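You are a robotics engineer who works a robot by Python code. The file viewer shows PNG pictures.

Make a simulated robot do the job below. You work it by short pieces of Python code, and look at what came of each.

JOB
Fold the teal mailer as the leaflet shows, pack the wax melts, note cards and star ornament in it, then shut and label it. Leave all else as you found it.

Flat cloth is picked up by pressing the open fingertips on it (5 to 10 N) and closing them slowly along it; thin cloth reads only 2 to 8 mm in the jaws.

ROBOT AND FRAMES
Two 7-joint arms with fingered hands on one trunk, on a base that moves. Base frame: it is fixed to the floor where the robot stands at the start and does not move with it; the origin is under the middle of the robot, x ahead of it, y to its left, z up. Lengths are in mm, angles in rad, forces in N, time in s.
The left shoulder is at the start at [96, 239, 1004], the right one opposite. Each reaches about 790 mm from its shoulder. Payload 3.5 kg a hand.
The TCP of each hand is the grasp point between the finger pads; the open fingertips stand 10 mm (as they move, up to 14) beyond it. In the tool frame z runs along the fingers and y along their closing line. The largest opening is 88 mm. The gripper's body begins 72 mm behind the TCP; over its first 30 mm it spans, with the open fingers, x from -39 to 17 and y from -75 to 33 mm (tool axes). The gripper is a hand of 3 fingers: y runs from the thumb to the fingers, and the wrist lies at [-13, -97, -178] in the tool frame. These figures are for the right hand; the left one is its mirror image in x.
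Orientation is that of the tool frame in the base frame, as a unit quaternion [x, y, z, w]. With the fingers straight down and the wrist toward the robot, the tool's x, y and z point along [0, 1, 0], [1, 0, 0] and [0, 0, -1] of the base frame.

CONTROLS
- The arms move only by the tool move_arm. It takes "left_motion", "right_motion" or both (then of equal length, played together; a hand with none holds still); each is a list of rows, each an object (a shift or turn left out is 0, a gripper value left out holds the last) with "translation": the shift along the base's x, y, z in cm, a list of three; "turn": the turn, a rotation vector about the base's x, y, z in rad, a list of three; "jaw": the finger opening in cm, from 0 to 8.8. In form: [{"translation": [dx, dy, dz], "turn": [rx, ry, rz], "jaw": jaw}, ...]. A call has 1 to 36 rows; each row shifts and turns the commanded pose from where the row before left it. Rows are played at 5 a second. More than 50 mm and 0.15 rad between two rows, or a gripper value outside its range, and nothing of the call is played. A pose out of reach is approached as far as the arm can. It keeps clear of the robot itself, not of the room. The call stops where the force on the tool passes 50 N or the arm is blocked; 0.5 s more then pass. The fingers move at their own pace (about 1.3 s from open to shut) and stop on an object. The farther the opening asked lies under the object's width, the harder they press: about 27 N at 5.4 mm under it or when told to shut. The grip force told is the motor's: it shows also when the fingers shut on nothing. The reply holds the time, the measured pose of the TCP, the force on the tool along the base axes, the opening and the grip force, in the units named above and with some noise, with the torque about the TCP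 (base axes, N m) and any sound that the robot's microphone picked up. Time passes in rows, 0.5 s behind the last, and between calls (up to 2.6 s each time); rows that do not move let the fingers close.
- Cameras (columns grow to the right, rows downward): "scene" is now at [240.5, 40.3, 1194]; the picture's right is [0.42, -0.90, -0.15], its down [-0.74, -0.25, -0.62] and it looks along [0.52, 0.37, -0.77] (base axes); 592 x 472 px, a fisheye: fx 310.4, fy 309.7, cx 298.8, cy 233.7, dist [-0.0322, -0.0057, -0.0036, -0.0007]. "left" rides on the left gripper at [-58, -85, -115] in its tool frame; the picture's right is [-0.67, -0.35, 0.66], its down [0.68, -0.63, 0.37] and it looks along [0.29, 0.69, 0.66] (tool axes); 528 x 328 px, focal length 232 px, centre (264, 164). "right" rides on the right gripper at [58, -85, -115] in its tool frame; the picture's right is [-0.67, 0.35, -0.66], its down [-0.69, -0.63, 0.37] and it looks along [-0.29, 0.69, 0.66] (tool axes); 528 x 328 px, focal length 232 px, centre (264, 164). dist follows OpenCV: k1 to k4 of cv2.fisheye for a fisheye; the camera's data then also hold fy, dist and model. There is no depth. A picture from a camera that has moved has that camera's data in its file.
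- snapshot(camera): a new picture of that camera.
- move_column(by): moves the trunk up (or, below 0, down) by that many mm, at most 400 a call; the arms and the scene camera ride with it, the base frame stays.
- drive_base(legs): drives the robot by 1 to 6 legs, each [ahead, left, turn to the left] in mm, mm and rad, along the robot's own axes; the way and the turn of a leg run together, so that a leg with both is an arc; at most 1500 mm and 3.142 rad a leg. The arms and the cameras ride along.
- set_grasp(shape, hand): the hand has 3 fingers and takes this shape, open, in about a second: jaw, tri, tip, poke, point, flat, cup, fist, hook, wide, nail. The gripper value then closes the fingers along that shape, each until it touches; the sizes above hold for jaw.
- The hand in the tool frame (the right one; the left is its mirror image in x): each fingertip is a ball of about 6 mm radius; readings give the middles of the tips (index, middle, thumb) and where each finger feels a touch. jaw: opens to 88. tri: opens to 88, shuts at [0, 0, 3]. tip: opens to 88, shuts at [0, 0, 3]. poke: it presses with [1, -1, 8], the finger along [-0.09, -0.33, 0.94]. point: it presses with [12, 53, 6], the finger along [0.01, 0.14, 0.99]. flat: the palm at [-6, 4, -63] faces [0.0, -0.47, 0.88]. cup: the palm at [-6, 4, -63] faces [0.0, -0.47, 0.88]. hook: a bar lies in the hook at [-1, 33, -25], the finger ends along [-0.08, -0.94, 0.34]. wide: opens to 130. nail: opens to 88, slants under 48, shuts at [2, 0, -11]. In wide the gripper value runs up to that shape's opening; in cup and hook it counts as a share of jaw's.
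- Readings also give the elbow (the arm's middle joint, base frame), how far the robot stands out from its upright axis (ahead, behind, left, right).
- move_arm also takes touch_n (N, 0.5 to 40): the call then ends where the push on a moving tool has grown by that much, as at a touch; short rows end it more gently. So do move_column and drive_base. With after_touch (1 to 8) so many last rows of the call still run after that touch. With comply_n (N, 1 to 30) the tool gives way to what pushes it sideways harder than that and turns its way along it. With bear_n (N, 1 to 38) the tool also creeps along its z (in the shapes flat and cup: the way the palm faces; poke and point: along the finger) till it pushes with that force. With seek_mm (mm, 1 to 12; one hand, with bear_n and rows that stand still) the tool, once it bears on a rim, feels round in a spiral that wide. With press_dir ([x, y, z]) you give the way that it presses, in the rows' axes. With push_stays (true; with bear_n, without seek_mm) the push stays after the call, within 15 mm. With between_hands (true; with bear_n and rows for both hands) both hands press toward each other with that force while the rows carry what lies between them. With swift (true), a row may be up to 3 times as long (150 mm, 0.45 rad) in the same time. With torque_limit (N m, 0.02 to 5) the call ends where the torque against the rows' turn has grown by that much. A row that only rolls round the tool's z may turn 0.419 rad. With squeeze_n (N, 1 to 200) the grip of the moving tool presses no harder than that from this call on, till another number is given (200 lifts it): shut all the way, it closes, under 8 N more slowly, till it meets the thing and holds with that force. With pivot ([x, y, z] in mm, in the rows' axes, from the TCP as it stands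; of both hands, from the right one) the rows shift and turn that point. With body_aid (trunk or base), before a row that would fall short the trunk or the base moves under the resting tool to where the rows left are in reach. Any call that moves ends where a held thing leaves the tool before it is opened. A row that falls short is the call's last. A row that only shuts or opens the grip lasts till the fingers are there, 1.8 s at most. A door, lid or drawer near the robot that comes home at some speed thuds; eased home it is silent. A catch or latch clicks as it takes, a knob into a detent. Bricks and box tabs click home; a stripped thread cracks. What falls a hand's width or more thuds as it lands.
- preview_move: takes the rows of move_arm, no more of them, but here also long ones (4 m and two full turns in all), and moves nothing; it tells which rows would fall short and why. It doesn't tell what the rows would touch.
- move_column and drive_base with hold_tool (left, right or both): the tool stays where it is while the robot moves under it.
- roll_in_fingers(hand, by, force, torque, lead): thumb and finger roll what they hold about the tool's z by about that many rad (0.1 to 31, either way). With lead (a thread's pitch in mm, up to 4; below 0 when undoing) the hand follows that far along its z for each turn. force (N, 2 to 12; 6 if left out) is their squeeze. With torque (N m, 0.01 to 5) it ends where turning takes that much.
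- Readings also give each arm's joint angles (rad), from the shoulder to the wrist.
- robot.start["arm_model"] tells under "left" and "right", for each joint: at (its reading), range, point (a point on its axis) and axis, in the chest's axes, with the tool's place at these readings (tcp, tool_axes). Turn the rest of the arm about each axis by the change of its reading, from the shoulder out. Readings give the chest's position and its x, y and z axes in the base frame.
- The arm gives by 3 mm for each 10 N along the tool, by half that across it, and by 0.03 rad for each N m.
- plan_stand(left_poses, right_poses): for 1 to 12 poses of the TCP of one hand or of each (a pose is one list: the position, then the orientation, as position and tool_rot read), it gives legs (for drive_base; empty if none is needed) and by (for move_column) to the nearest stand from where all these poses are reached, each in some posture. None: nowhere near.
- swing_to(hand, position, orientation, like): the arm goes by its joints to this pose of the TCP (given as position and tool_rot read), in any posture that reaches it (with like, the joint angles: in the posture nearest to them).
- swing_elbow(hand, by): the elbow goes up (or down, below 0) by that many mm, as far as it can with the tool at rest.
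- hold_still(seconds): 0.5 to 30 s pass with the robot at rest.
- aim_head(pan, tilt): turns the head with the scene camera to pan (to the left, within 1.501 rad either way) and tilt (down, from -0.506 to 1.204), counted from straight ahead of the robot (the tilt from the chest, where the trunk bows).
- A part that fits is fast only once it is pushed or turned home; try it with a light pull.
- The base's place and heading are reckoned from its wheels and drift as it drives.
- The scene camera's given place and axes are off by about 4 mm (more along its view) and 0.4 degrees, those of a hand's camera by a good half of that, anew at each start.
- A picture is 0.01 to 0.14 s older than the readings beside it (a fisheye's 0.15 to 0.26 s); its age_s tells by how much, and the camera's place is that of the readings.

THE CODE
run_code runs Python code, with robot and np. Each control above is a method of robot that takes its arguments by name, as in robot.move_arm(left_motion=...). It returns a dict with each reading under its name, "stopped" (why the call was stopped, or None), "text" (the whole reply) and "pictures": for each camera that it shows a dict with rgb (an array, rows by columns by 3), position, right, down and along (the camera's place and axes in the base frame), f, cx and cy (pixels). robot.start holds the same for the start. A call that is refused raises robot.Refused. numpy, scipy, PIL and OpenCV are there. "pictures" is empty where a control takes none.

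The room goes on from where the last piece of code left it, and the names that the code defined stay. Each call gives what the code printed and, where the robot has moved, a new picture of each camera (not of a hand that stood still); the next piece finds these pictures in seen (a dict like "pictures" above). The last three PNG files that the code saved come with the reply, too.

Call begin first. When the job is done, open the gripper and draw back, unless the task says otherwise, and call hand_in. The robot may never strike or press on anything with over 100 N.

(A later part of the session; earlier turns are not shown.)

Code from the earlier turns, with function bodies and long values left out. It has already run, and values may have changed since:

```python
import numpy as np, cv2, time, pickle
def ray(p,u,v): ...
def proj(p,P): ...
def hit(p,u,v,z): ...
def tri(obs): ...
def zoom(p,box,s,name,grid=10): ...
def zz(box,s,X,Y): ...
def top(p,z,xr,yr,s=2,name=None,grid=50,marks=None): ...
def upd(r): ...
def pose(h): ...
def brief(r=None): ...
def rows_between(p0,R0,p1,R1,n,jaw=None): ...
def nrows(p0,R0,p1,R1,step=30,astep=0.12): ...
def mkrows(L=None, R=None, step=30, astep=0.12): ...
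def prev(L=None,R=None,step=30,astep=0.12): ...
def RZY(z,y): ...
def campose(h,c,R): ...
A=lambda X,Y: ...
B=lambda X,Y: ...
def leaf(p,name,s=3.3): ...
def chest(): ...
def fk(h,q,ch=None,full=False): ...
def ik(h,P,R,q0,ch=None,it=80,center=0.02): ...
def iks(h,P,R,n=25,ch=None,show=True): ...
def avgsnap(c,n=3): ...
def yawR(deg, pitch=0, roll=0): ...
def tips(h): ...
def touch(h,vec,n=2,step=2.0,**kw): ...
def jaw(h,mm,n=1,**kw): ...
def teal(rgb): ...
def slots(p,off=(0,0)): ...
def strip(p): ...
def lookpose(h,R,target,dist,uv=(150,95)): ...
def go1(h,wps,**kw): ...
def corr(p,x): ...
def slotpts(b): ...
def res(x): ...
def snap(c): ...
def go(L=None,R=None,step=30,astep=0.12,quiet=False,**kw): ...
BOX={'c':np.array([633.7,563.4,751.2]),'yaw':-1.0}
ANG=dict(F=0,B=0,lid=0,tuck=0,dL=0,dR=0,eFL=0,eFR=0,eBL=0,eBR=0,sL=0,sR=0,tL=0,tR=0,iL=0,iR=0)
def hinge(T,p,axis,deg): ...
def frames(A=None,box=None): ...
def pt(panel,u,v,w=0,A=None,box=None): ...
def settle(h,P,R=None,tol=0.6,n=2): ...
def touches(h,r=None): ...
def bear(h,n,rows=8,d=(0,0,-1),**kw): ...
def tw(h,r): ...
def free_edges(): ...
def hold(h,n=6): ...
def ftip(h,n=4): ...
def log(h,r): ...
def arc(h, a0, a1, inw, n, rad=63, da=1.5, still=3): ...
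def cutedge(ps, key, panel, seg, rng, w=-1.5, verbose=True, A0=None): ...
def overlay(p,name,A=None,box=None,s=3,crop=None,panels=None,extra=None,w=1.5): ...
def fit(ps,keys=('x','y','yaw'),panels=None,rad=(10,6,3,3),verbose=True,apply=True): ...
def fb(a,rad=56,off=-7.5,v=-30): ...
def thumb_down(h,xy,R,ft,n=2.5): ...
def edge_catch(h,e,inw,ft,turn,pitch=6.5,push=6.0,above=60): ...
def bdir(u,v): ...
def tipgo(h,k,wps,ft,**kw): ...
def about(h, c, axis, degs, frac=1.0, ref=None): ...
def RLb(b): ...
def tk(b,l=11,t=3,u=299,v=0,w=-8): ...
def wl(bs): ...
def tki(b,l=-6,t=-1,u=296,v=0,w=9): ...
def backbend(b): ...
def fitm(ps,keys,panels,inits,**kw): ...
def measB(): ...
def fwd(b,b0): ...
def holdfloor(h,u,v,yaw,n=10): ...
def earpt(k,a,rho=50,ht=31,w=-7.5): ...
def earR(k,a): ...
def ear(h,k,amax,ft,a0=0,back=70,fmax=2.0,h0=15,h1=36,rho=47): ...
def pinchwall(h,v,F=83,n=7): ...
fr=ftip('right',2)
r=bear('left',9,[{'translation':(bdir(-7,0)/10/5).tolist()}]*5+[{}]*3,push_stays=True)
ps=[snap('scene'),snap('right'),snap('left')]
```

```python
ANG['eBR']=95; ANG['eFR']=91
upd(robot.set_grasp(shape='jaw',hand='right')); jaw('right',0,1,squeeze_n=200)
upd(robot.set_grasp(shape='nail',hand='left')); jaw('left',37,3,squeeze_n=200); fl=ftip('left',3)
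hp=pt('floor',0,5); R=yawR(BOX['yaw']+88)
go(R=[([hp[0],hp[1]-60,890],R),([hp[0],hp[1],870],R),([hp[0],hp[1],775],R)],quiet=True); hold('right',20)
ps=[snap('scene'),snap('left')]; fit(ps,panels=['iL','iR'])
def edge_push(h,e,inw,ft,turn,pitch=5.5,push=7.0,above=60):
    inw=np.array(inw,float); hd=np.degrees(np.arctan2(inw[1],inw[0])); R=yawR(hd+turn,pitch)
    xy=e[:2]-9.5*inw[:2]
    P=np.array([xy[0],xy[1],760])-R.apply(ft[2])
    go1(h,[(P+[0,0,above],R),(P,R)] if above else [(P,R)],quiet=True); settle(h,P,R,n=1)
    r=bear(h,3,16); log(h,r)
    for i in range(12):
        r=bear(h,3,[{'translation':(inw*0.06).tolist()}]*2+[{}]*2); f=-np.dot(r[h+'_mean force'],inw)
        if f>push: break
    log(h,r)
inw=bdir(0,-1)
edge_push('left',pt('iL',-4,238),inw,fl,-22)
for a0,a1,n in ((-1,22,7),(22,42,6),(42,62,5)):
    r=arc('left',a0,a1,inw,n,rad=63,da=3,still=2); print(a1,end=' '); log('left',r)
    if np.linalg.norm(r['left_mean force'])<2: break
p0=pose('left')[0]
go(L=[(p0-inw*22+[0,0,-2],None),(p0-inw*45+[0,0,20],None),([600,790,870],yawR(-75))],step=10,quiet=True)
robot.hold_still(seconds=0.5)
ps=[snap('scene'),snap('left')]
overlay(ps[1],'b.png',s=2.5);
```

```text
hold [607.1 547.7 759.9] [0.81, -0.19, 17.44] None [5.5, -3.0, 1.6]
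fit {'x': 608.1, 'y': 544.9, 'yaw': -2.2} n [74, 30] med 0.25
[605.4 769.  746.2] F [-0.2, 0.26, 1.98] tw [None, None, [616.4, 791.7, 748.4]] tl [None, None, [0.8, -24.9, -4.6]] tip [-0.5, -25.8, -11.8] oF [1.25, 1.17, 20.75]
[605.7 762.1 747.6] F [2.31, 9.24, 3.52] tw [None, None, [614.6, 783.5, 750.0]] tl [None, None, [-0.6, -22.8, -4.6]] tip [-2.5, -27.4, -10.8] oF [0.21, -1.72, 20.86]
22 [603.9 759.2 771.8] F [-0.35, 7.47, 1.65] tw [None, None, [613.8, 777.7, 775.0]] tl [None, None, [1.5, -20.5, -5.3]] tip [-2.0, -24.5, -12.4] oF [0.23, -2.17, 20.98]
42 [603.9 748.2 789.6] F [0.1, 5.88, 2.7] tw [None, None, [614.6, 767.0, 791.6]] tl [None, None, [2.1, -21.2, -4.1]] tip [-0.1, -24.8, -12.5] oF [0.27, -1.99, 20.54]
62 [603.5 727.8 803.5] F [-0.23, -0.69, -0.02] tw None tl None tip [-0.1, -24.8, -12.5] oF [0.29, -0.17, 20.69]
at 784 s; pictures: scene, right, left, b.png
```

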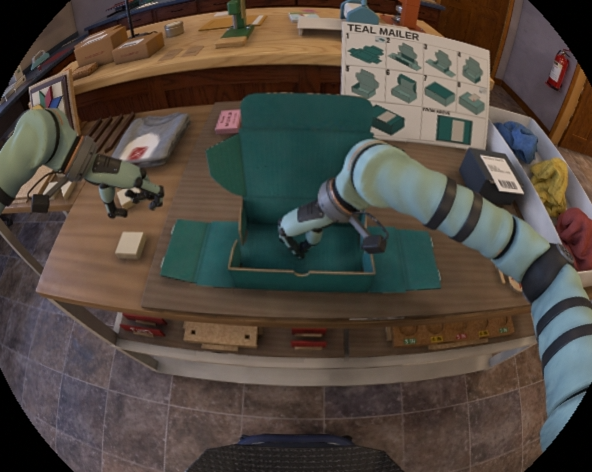

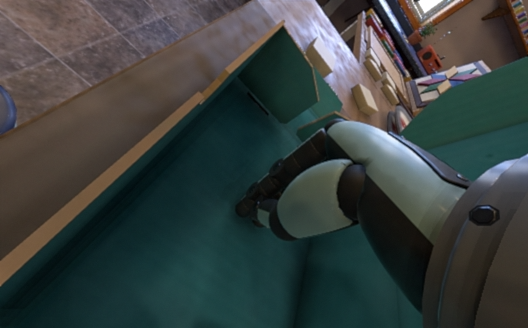

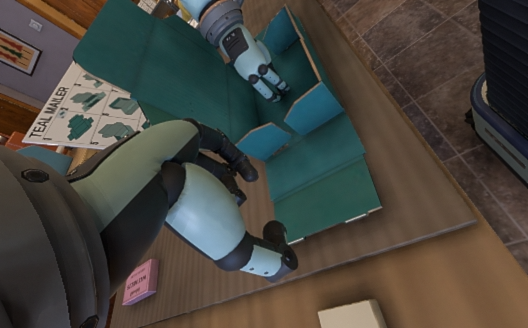

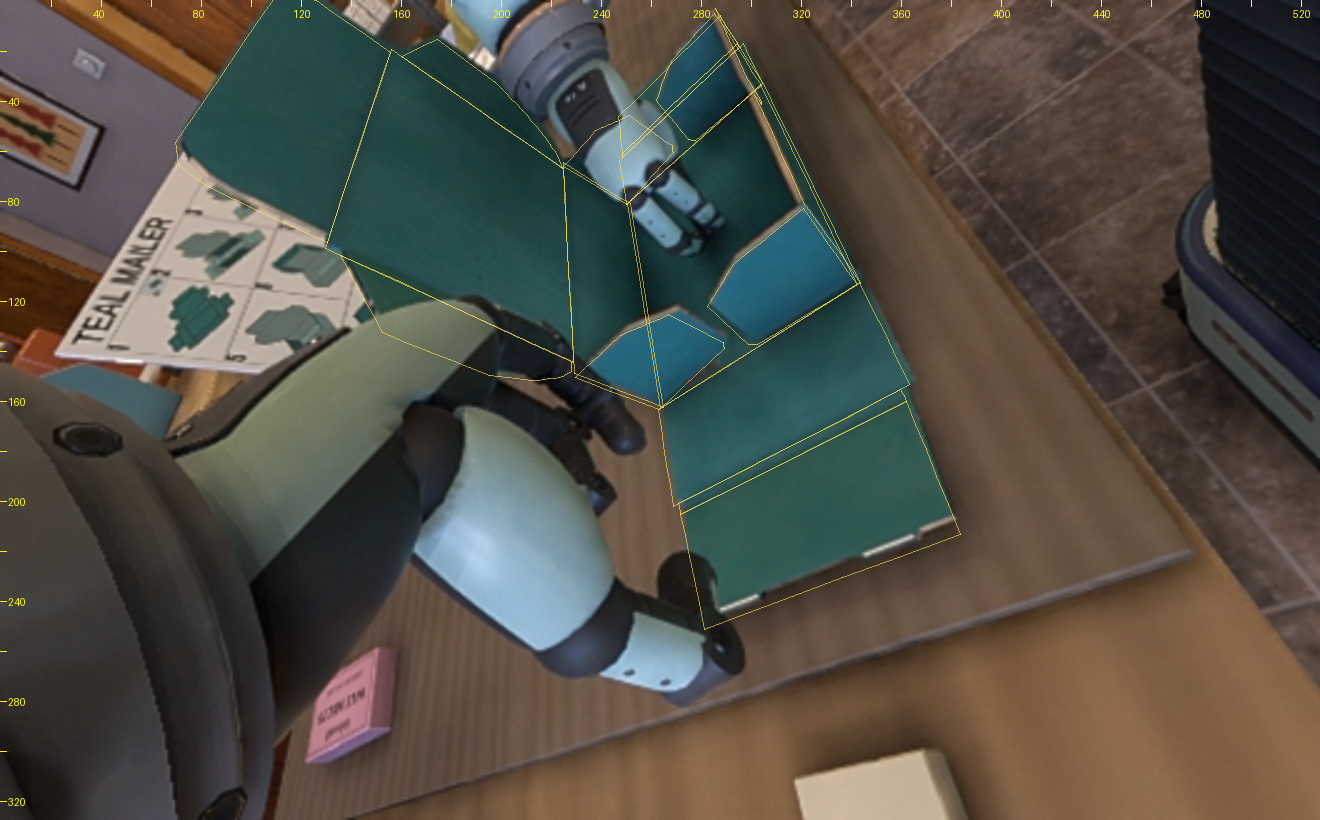

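```python
ANG['tL']=6; ANG['iL']=6
fit(ps,panels=['sL','iR','sR','tuck']); 
fit(ps,keys=('tL','sL'),panels=['iL','sL'])
th0=ANG['tL']+ANG['iL']; print(th0)
def sidept(n,s,th,rho=51,w=-7.5,u=0):
    sg=1 if n=='L' else -1
    return pt('i'+n,u,sg*(177.5+rho),w,A={'s'+n:s,'t'+n:th/2,'i'+n:th/2})
def raise_side(h,n,ft,th0,u=0):
    sg=1 if n=='L' else -1; R=yawR(BOX['yaw']-sg*90,8); inw=bdir(0,-sg)
    e=sidept(n,0,th0,rho=60.5,w=0,u=u); s=e-inw*14; s[2]=757.8
    tipgo(h,2,[(s+[0,0,60],R),(s,R)],ft,quiet=True); settle(h,s-R.apply(ft[2]),R,n=1)
    r=tipgo(h,2,[(s+inw*21,R)],ft,step=3,quiet=True); r=upd(robot.hold_still(seconds=0.5)); log(h,r)
    if np.dot(r[h+'_mean force'],-inw)>2.5: return False
    for ss in ((4,10,18,26),(34,42,50,58),(66,74,82,88)):
        r=tipgo(h,2,[(sidept(n,a,th0+min(a,10),u=u),R) for a in ss],ft,step=8,quiet=True); r=upd(robot.hold_still(seconds=0.5)); print(ss[-1],end=' '); log(h,r)
        if np.linalg.norm(r[h+'_mean force'])>3: return False
    return True
ok=raise_side('left','L',fl,th0)
ps=[snap('scene'),snap('left'),snap('right')]
ANG.update(sL=88,tL=11,iL=11)
overlay(ps[0],'a.png',crop=(150,130,460,320),s=4.5); overlay(ps[2],'b.png',s=2.5);
```

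```text
fit {'x': 606.6, 'y': 541.4, 'yaw': -1.7} n [105, 73] med 0.26
fit {'tL': -0.3, 'sL': 1.8} n [55, 43] med 0.73
5.663949338423671
[612.6 747.6 750.4] F [0.02, 0.11, -0.04] tw None tl None tip [-1.4, -25.0, -11.6] oF [-0.34, -0.44, 20.87]
26 [613.7 727.9 802. ] F [0.38, 0.12, -0.86] tw [None, None, [613.5, 750.3, 812.5]] tl [None, None, [-0.9, -20.7, -13.5]] tip [-1.4, -25.0, -11.6] oF [-0.38, -0.51, 20.91]
58 [612.6 679.5 853.8] F [-0.09, 0.7, -0.24] tw [None, None, [611.7, 700.6, 862.3]] tl [None, None, [-1.5, -19.7, -11.3]] tip [-2.3, -25.4, -11.7] oF [0.13, -0.88, 20.82]
88 [609.8 618.2 867.4] F [0.04, 0.67, 0.22] tw [None, None, [612.4, 639.6, 869.5]] tl [None, None, [1.8, -21.0, -5.0]] tip [-0.7, -25.3, -11.6] oF [0.08, 0.22, 20.84]
at 798 s; pictures: scene, left, a.png, b.png
```

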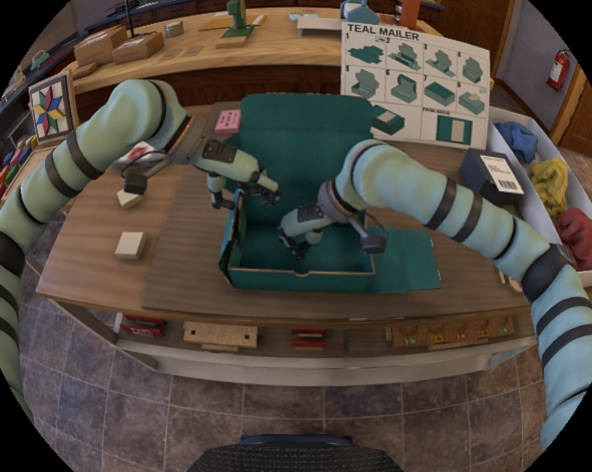

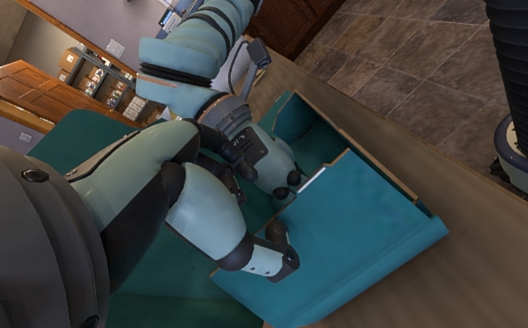

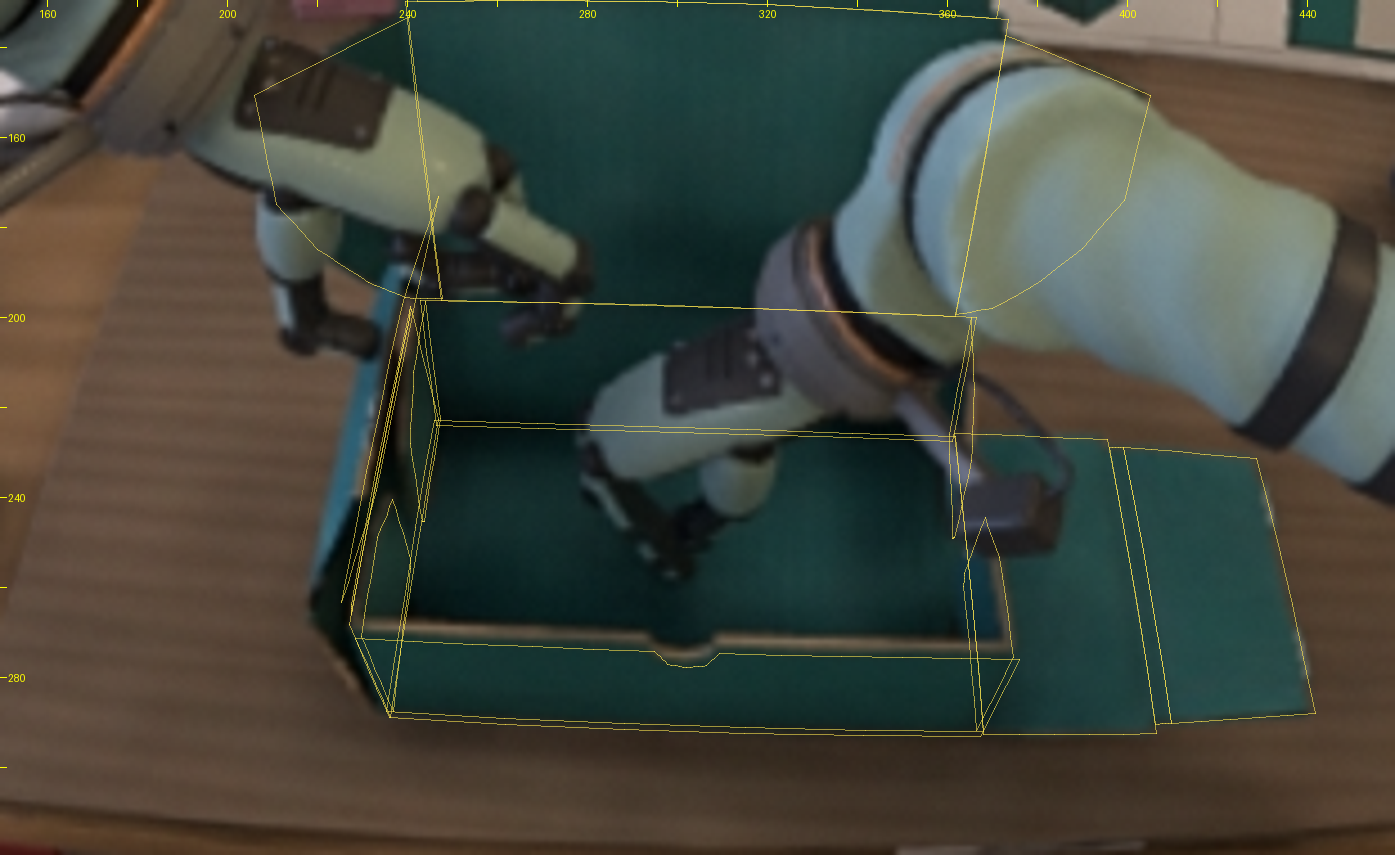

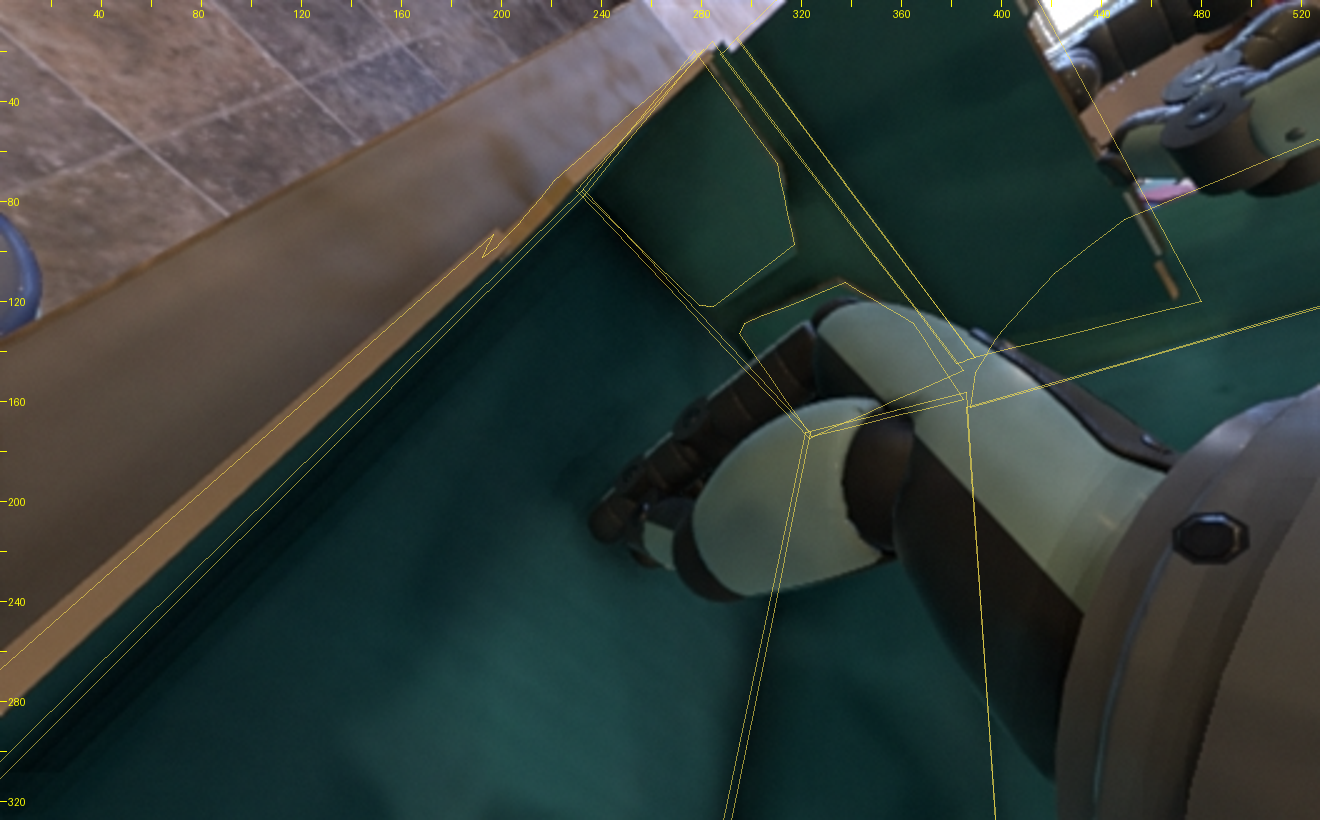

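```python
fit(ps[:1],panels=['iR','sR'])
R=pose('left')[1]
for ths in ((28,38),(48,58)):
    r=tipgo('left',2,[(sidept('L',90,t),R) for t in ths],fl,step=6,quiet=True); r=upd(robot.hold_still(seconds=0.5)); print(ths[-1],end=' '); log('left',r)
ps0=[snap('scene'),snap('left'),snap('right')]
ANG.update(sL=90,tL=29,iL=29)
overlay(ps0[0],'a.png',crop=(150,130,460,320),s=4.5)
tipgo('left',2,[(sidept('L',s,t),R) for s,t in ((85,48),(75,42),(65,36),(55,30),(48,26))],fl,step=8,quiet=True)
p0=pose('left')[0]
go(L=[(p0+[0,5,40],None),([580,780,920],yawR(-70))],quiet=True); robot.hold_still(seconds=0.5)
ps=[snap('scene'),snap('left'),snap('right')]
ANG.update(sL=62,tL=16,iL=16)
overlay(ps[0],'b.png',crop=(150,130,460,320),s=4.5); overlay(ps[1],'c.png',s=2.5);
```

```text
fit {'x': 608.8, 'y': 543.5, 'yaw': -2.2} n [54] med 0.24
38 [612.4 597.7 858.8] F [-0.33, 1.26, 0.8] tw [None, None, [614.2, 619.0, 861.0]] tl [None, None, [1.0, -20.8, -5.1]] tip [-1.4, -24.6, -11.1] oF [0.29, 0.29, 20.72]
58 [611.8 580.5 849.9] F [-0.23, 0.36, 1.17] tw [None, None, [613.5, 602.0, 852.0]] tl [None, None, [0.9, -21.1, -5.0]] tip [-1.3, -26.0, -12.1] oF [0.26, 0.11, 20.6]
at 808 s; pictures: scene, left, a.png, b.png, c.png
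```

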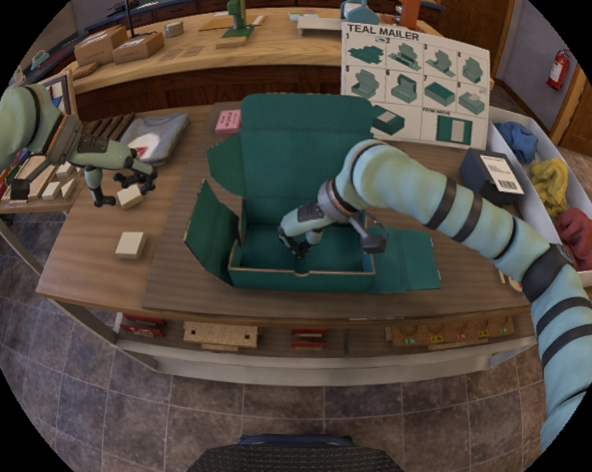

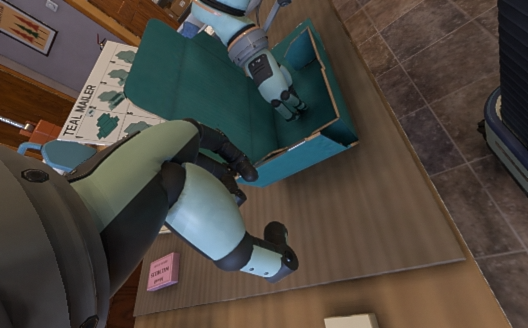

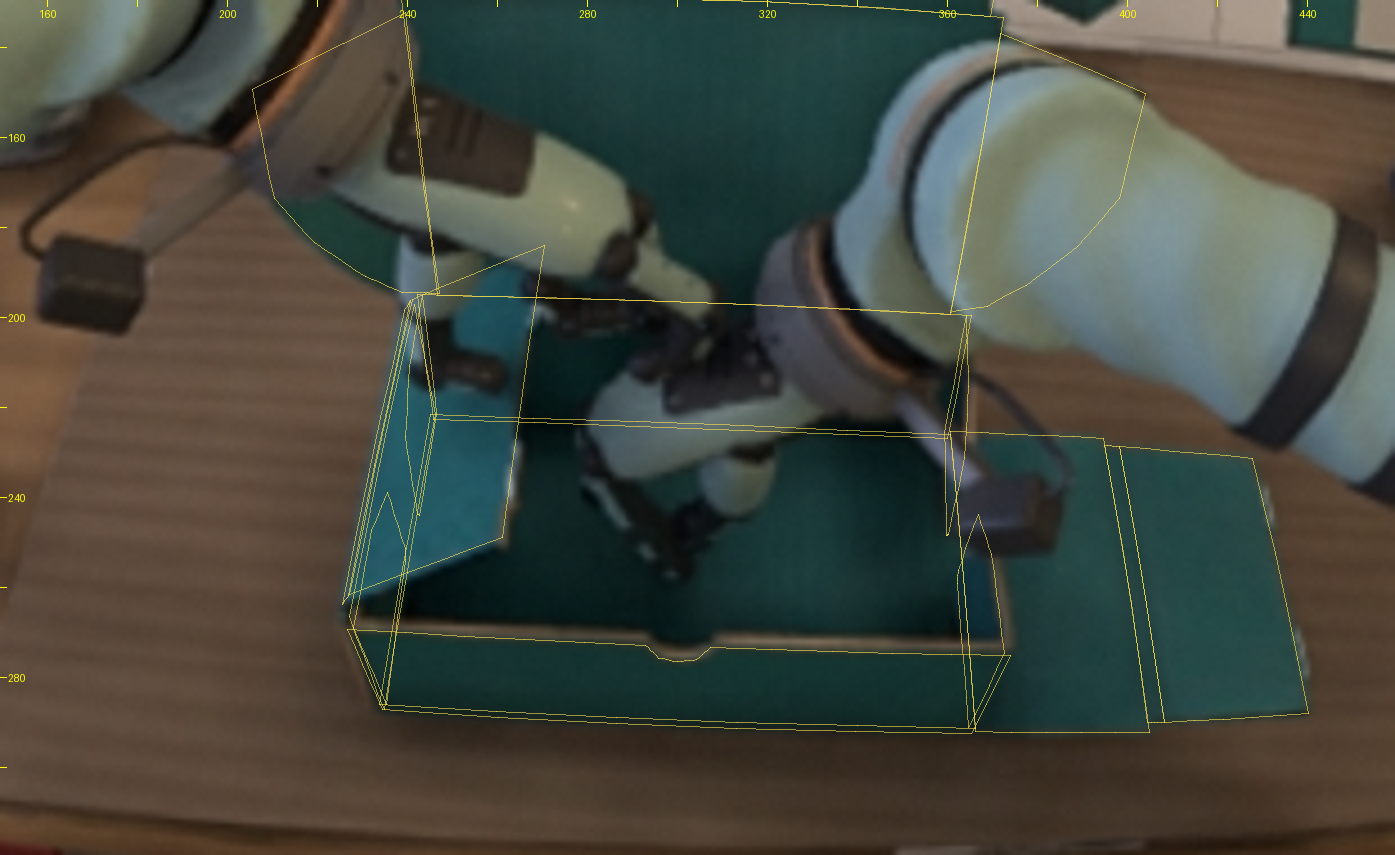

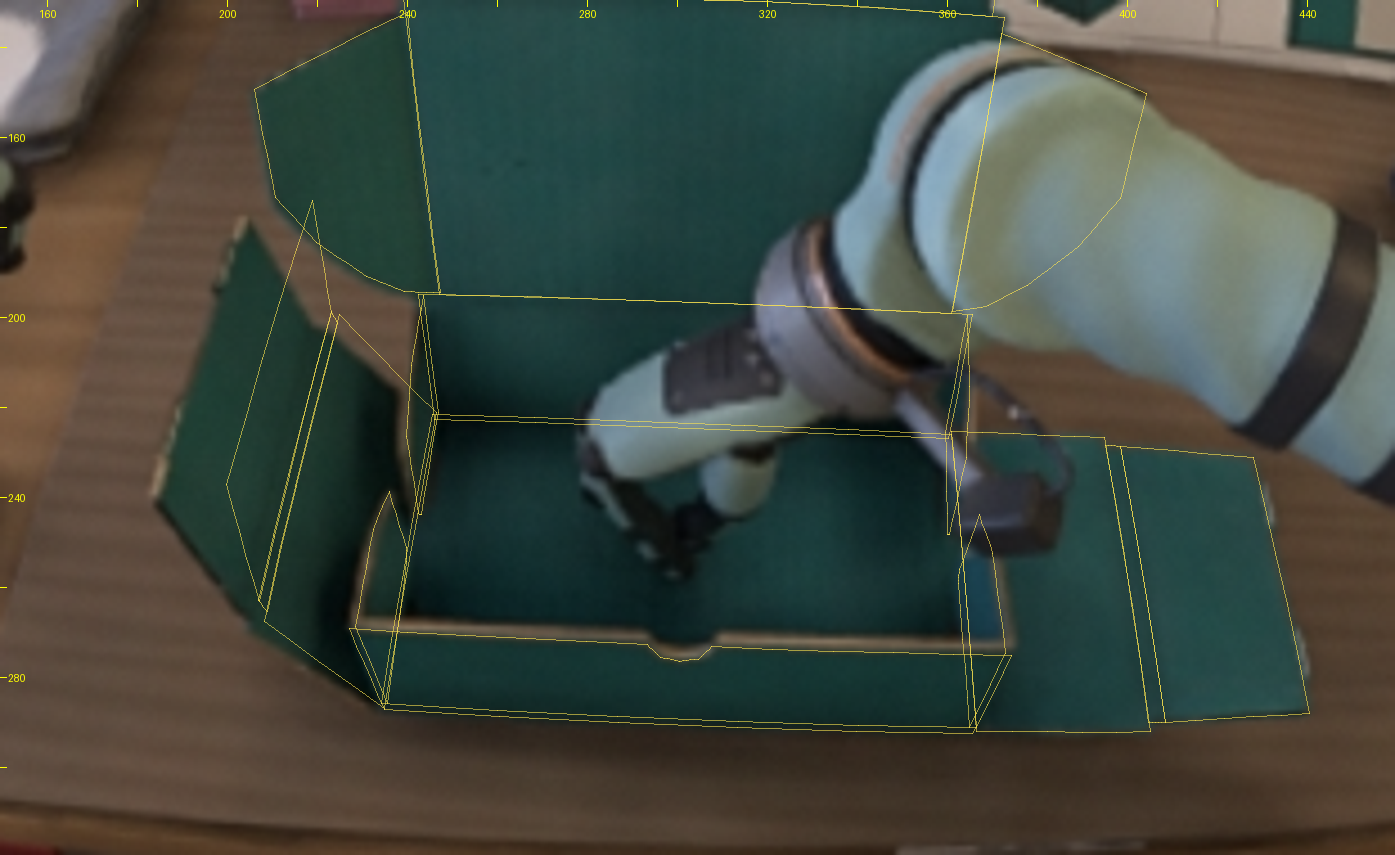

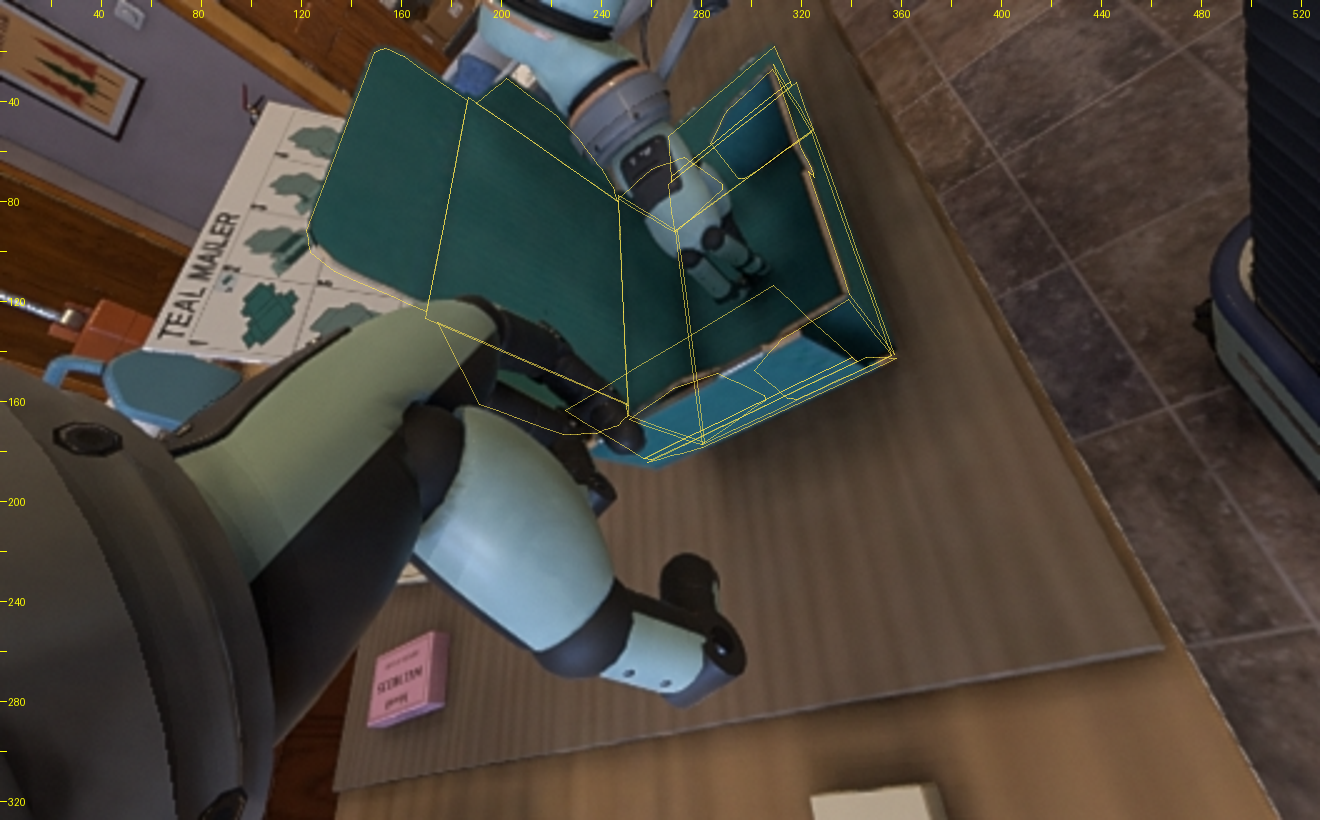

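```python
ANG.update(sL=56,tL=9,iL=9)
hp=pt('floor',0,-32); R=yawR(BOX['yaw']+88)
go(R=[(pose('right')[0]+[0,0,15],R),([hp[0],hp[1],775],R)],quiet=True); hold('right',14)
upd(robot.set_grasp(shape='jaw',hand='left')); jaw('left',56,3,squeeze_n=12); print(ftip('left',2))
ps=[snap('scene'),snap('left')]; fit(ps[:1],panels=['iR','sR']); fit(ps,keys=('sL','tL'),panels=['iL','sL'])
def rollpose(n,s,th,pitch=None,g=None,rho=48,Tv=114.5,Tz=None,w=-7.5):
    sg=1 if n=='L' else -1; F=sidept(n,s,th,rho=rho,w=w); inw=bdir(0,-sg); up=np.array([0,0,1.])
    if pitch is None:
        T=pt('floor',0,sg*Tv); T[2]=Tz; d=F-T; pitch=np.degrees(np.arctan2(d[2],d@inw)); g=np.linalg.norm(d)-12
    R=yawR(BOX['yaw']-sg*90,pitch)
    return (F-R.apply([sg*1.0,g/2+6,2.5]),R,round(g,1)),pitch
def rollpath(n,s0,t0):
    A=[rollpose(n,s,t,p,56)[0] for s,t,p in ((s0+4,t0+4,20),(68,t0+12,20),(78,t0+18,22),(86,45,25),(90,58,28),(90,72,30))]
    B=[rollpose(n,90,t,Tz=z,rho=r)[0] for t,z,r in ((85,801,48),(100,799,48),(115,796,48),(128,792,47),(140,787,46),(152,781,45),(163,777,45),(172,774,45))]
    return A,B
A_,B_=rollpath('L',ANG['sL'],ANG['tL']+ANG['iL'])
for w in A_+B_: print(w[0],np.degrees(np.arcsin(w[1].apply([0,1,0])[2])).round(),w[2])
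st=rollpose('L',ANG['sL'],ANG['tL']+ANG['iL'],20,56,w=-22)[0]
r=prev(L=[(st[0]+[0,20,40],st[1]),st]+A_+B_,step=200,astep=0.6)
```

```text
hold [607.8 512.7 759.9] [1.18, -1.03, 13.01] None [4.9, -4.3, 1.2]
[[ -4.8  33.7   2.6]
 [  9.4  34.3   2.8]
 [ -0.2 -35.2   2.8]]
fit {'x': 608.6, 'y': 543.5, 'yaw': -2.1} n [49] med 0.24
fit {'sL': 53.7, 'tL': 17.4} n [53, 59] med 0.5
[614.46 727.79 850.48] 20.0 56
[613.43 700.23 856.61] 20.0 56
[612.47 674.48 855.11] 22.0 56
[611.84 657.46 851.05] 25.0 56
[611.2  640.23 839.73] 28.0 56
[610.91 632.47 828.39] 30.0 56
[610.77 628.81 818.94] 27.0 56.2
[610.72 627.43 811.49] 18.0 53.7
[610.73 627.76 803.47] 9.0 50.0
[610.81 629.85 796.41] 4.0 44.6
[610.92 632.76 789.9 ] 1.0 38.4
[611.05 636.42 783.68] 0.0 31.1
[611.19 639.98 779.06] -1.0 23.8
[611.31 643.24 775.97] -2.0 17.2
every row is in reach
left fingertips at the last pose, as now bent (base frame): [[605.0, 609.0, 773.0], [619.0, 608.0, 773.0], [612.0, 678.0, 776.0]]
at 817 s; pictures: scene, right, left
```

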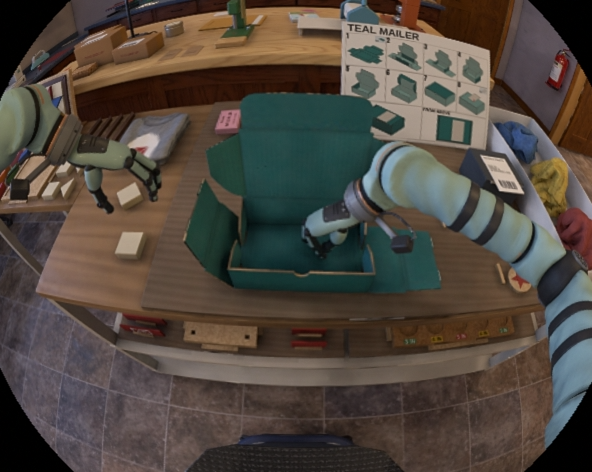

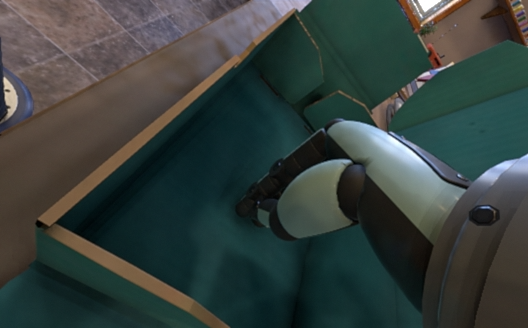

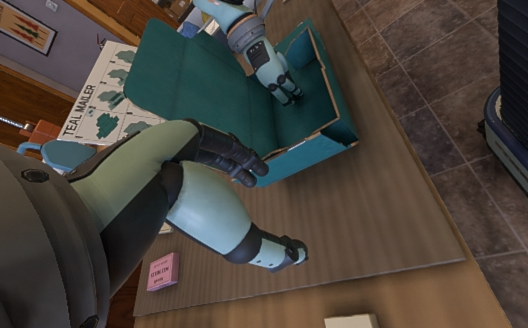

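```python
def runw(h,W,fmax=4,step=8):
    for w in W:
        w=(w[0],w[1],w[2] if len(w)>2 and w[2] is not None and abs(w[2]-JW.get(h,0))>=3 else None)
        if w[2] is not None: JW[h]=w[2]
        r=go1(h,[w],step=step,quiet=True)
    r=upd(robot.hold_still(seconds=0.5)); o='left' if h=='right' else 'right'
    print(pose(h)[0],'gap',r[h+'_finger_gap'],'gf',r[h+'_gripper_force'],'F',r.get(h+'_mean force'),tw(h,r),'oF',r.get(o+'_mean force'))
    return np.linalg.norm(r[h+'_mean force'])<fmax
JW={'left':56}
go(L=[(st[0]+[0,20,40],st[1]),st[:2]],quiet=True)
ok=runw('left',A_[:3]) and runw('left',A_[3:]) and runw('left',B_[:2])
ANG.update(sL=90,tL=50,iL=50)
overlay(snap('scene'),'a.png',crop=(150,130,460,320),s=4.5); overlay(snap('right'),'b.png',s=2.5); overlay(snap('left'),'c.png',s=2.5);
```

```text
[614.4 674.4 854.1] gap 56.0 gf 0.1 F [0.02, 0.68, 0.02] [[606.3, 638.1, 857.7], None, None] oF [0.63, -0.97, 14.46]
[612.1 631.6 826.9] gap 57.1 gf 0.0 F [0.15, 1.32, 1.73] [None, [620.3, 595.5, 835.2], None] oF [1.18, -0.57, 14.5]
[610.  627.  811.1] gap 56.7 gf 0.0 F [0.66, -0.2, 1.85] [None, [617.0, 591.3, 811.4], None] oF [0.74, -0.37, 14.62]
at 828 s; pictures: scene, left, a.png, b.png, c.png
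```

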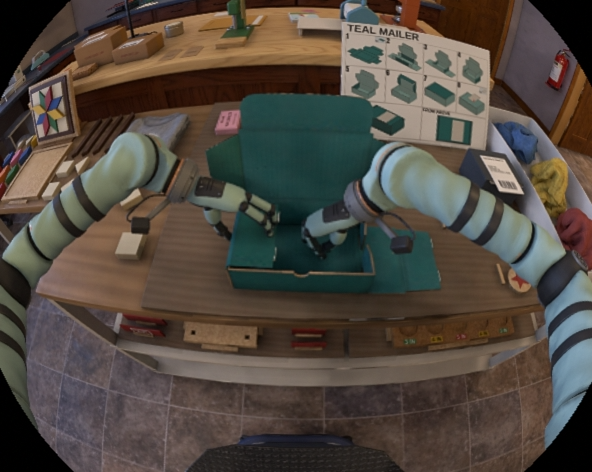

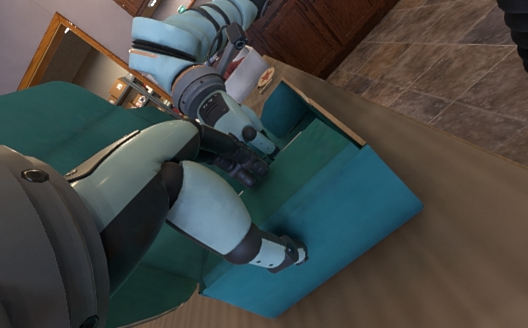

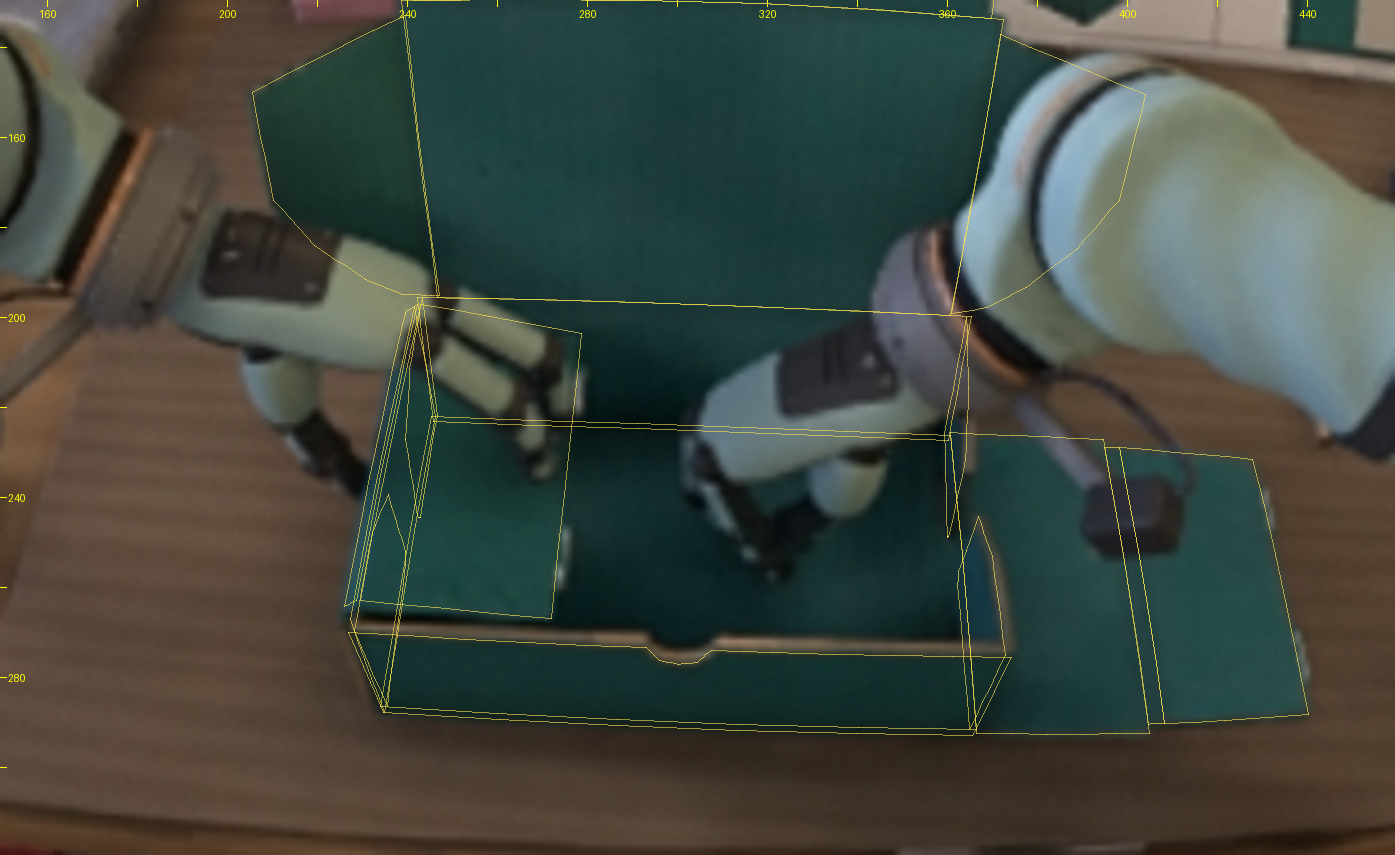

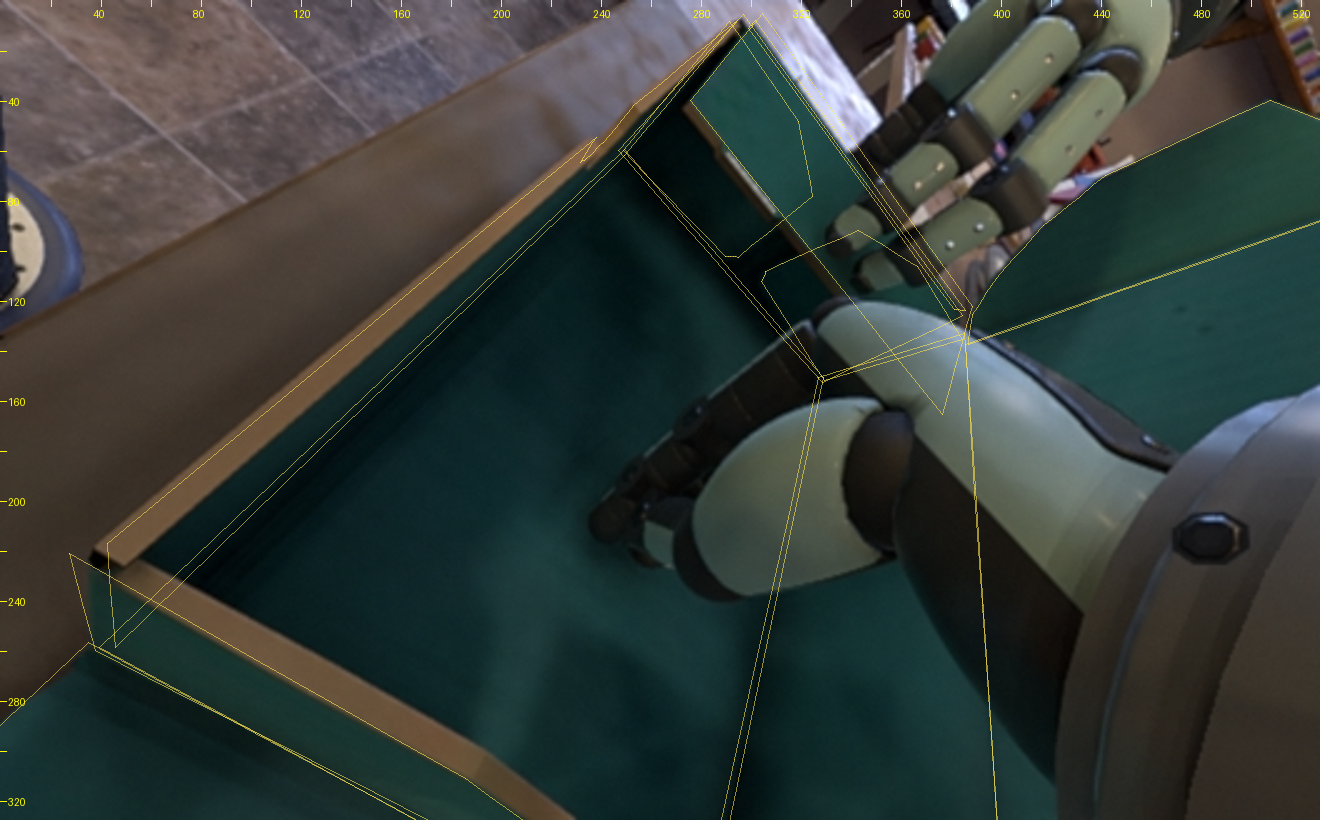

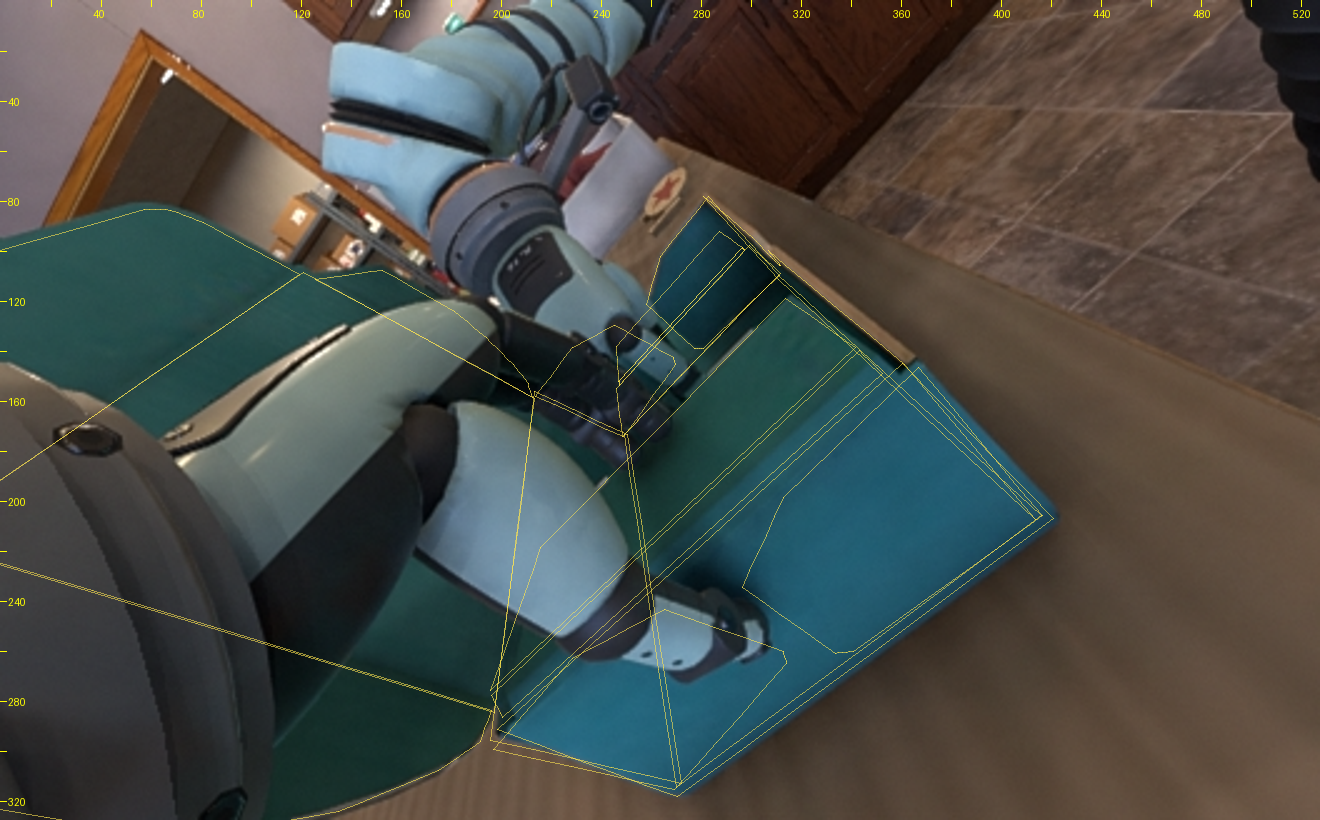

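```python
for W in (B_[2:4],B_[4:6],B_[6:7],B_[7:8]):
    ok=runw('left',W,fmax=5)
    if not ok: break
ANG.update(sL=90,tL=88,iL=84)
overlay(snap('scene'),'a.png',crop=(150,130,460,320),s=4.5); overlay(snap('right'),'b.png',s=4,crop=(180,0,528,220)); overlay(snap('left'),'c.png',s=2.5);
```

```text
[609.1 627.8 796.7] gap 45.0 gf 0.0 F [0.12, 1.24, 3.21] [[603.1, 602.6, 791.4], None, [610.2, 652.1, 792.1]] oF [0.77, 0.16, 13.97]
[612.7 637.1 781.8] gap 30.2 gf 1.4 F [-0.63, 1.67, 3.24] [[607.5, 623.3, 776.8], None, [612.5, 653.0, 779.9]] oF [0.67, -0.28, 14.08]
[611.2 641.1 778.3] gap 20.8 gf 3.3 F [1.46, 4.82, 1.34] [[605.9, 632.7, 773.9], None, [612.5, 653.8, 776.6]] oF [-0.45, -0.97, 14.32]
at 834 s; pictures: scene, left, a.png, b.png, c.png
```

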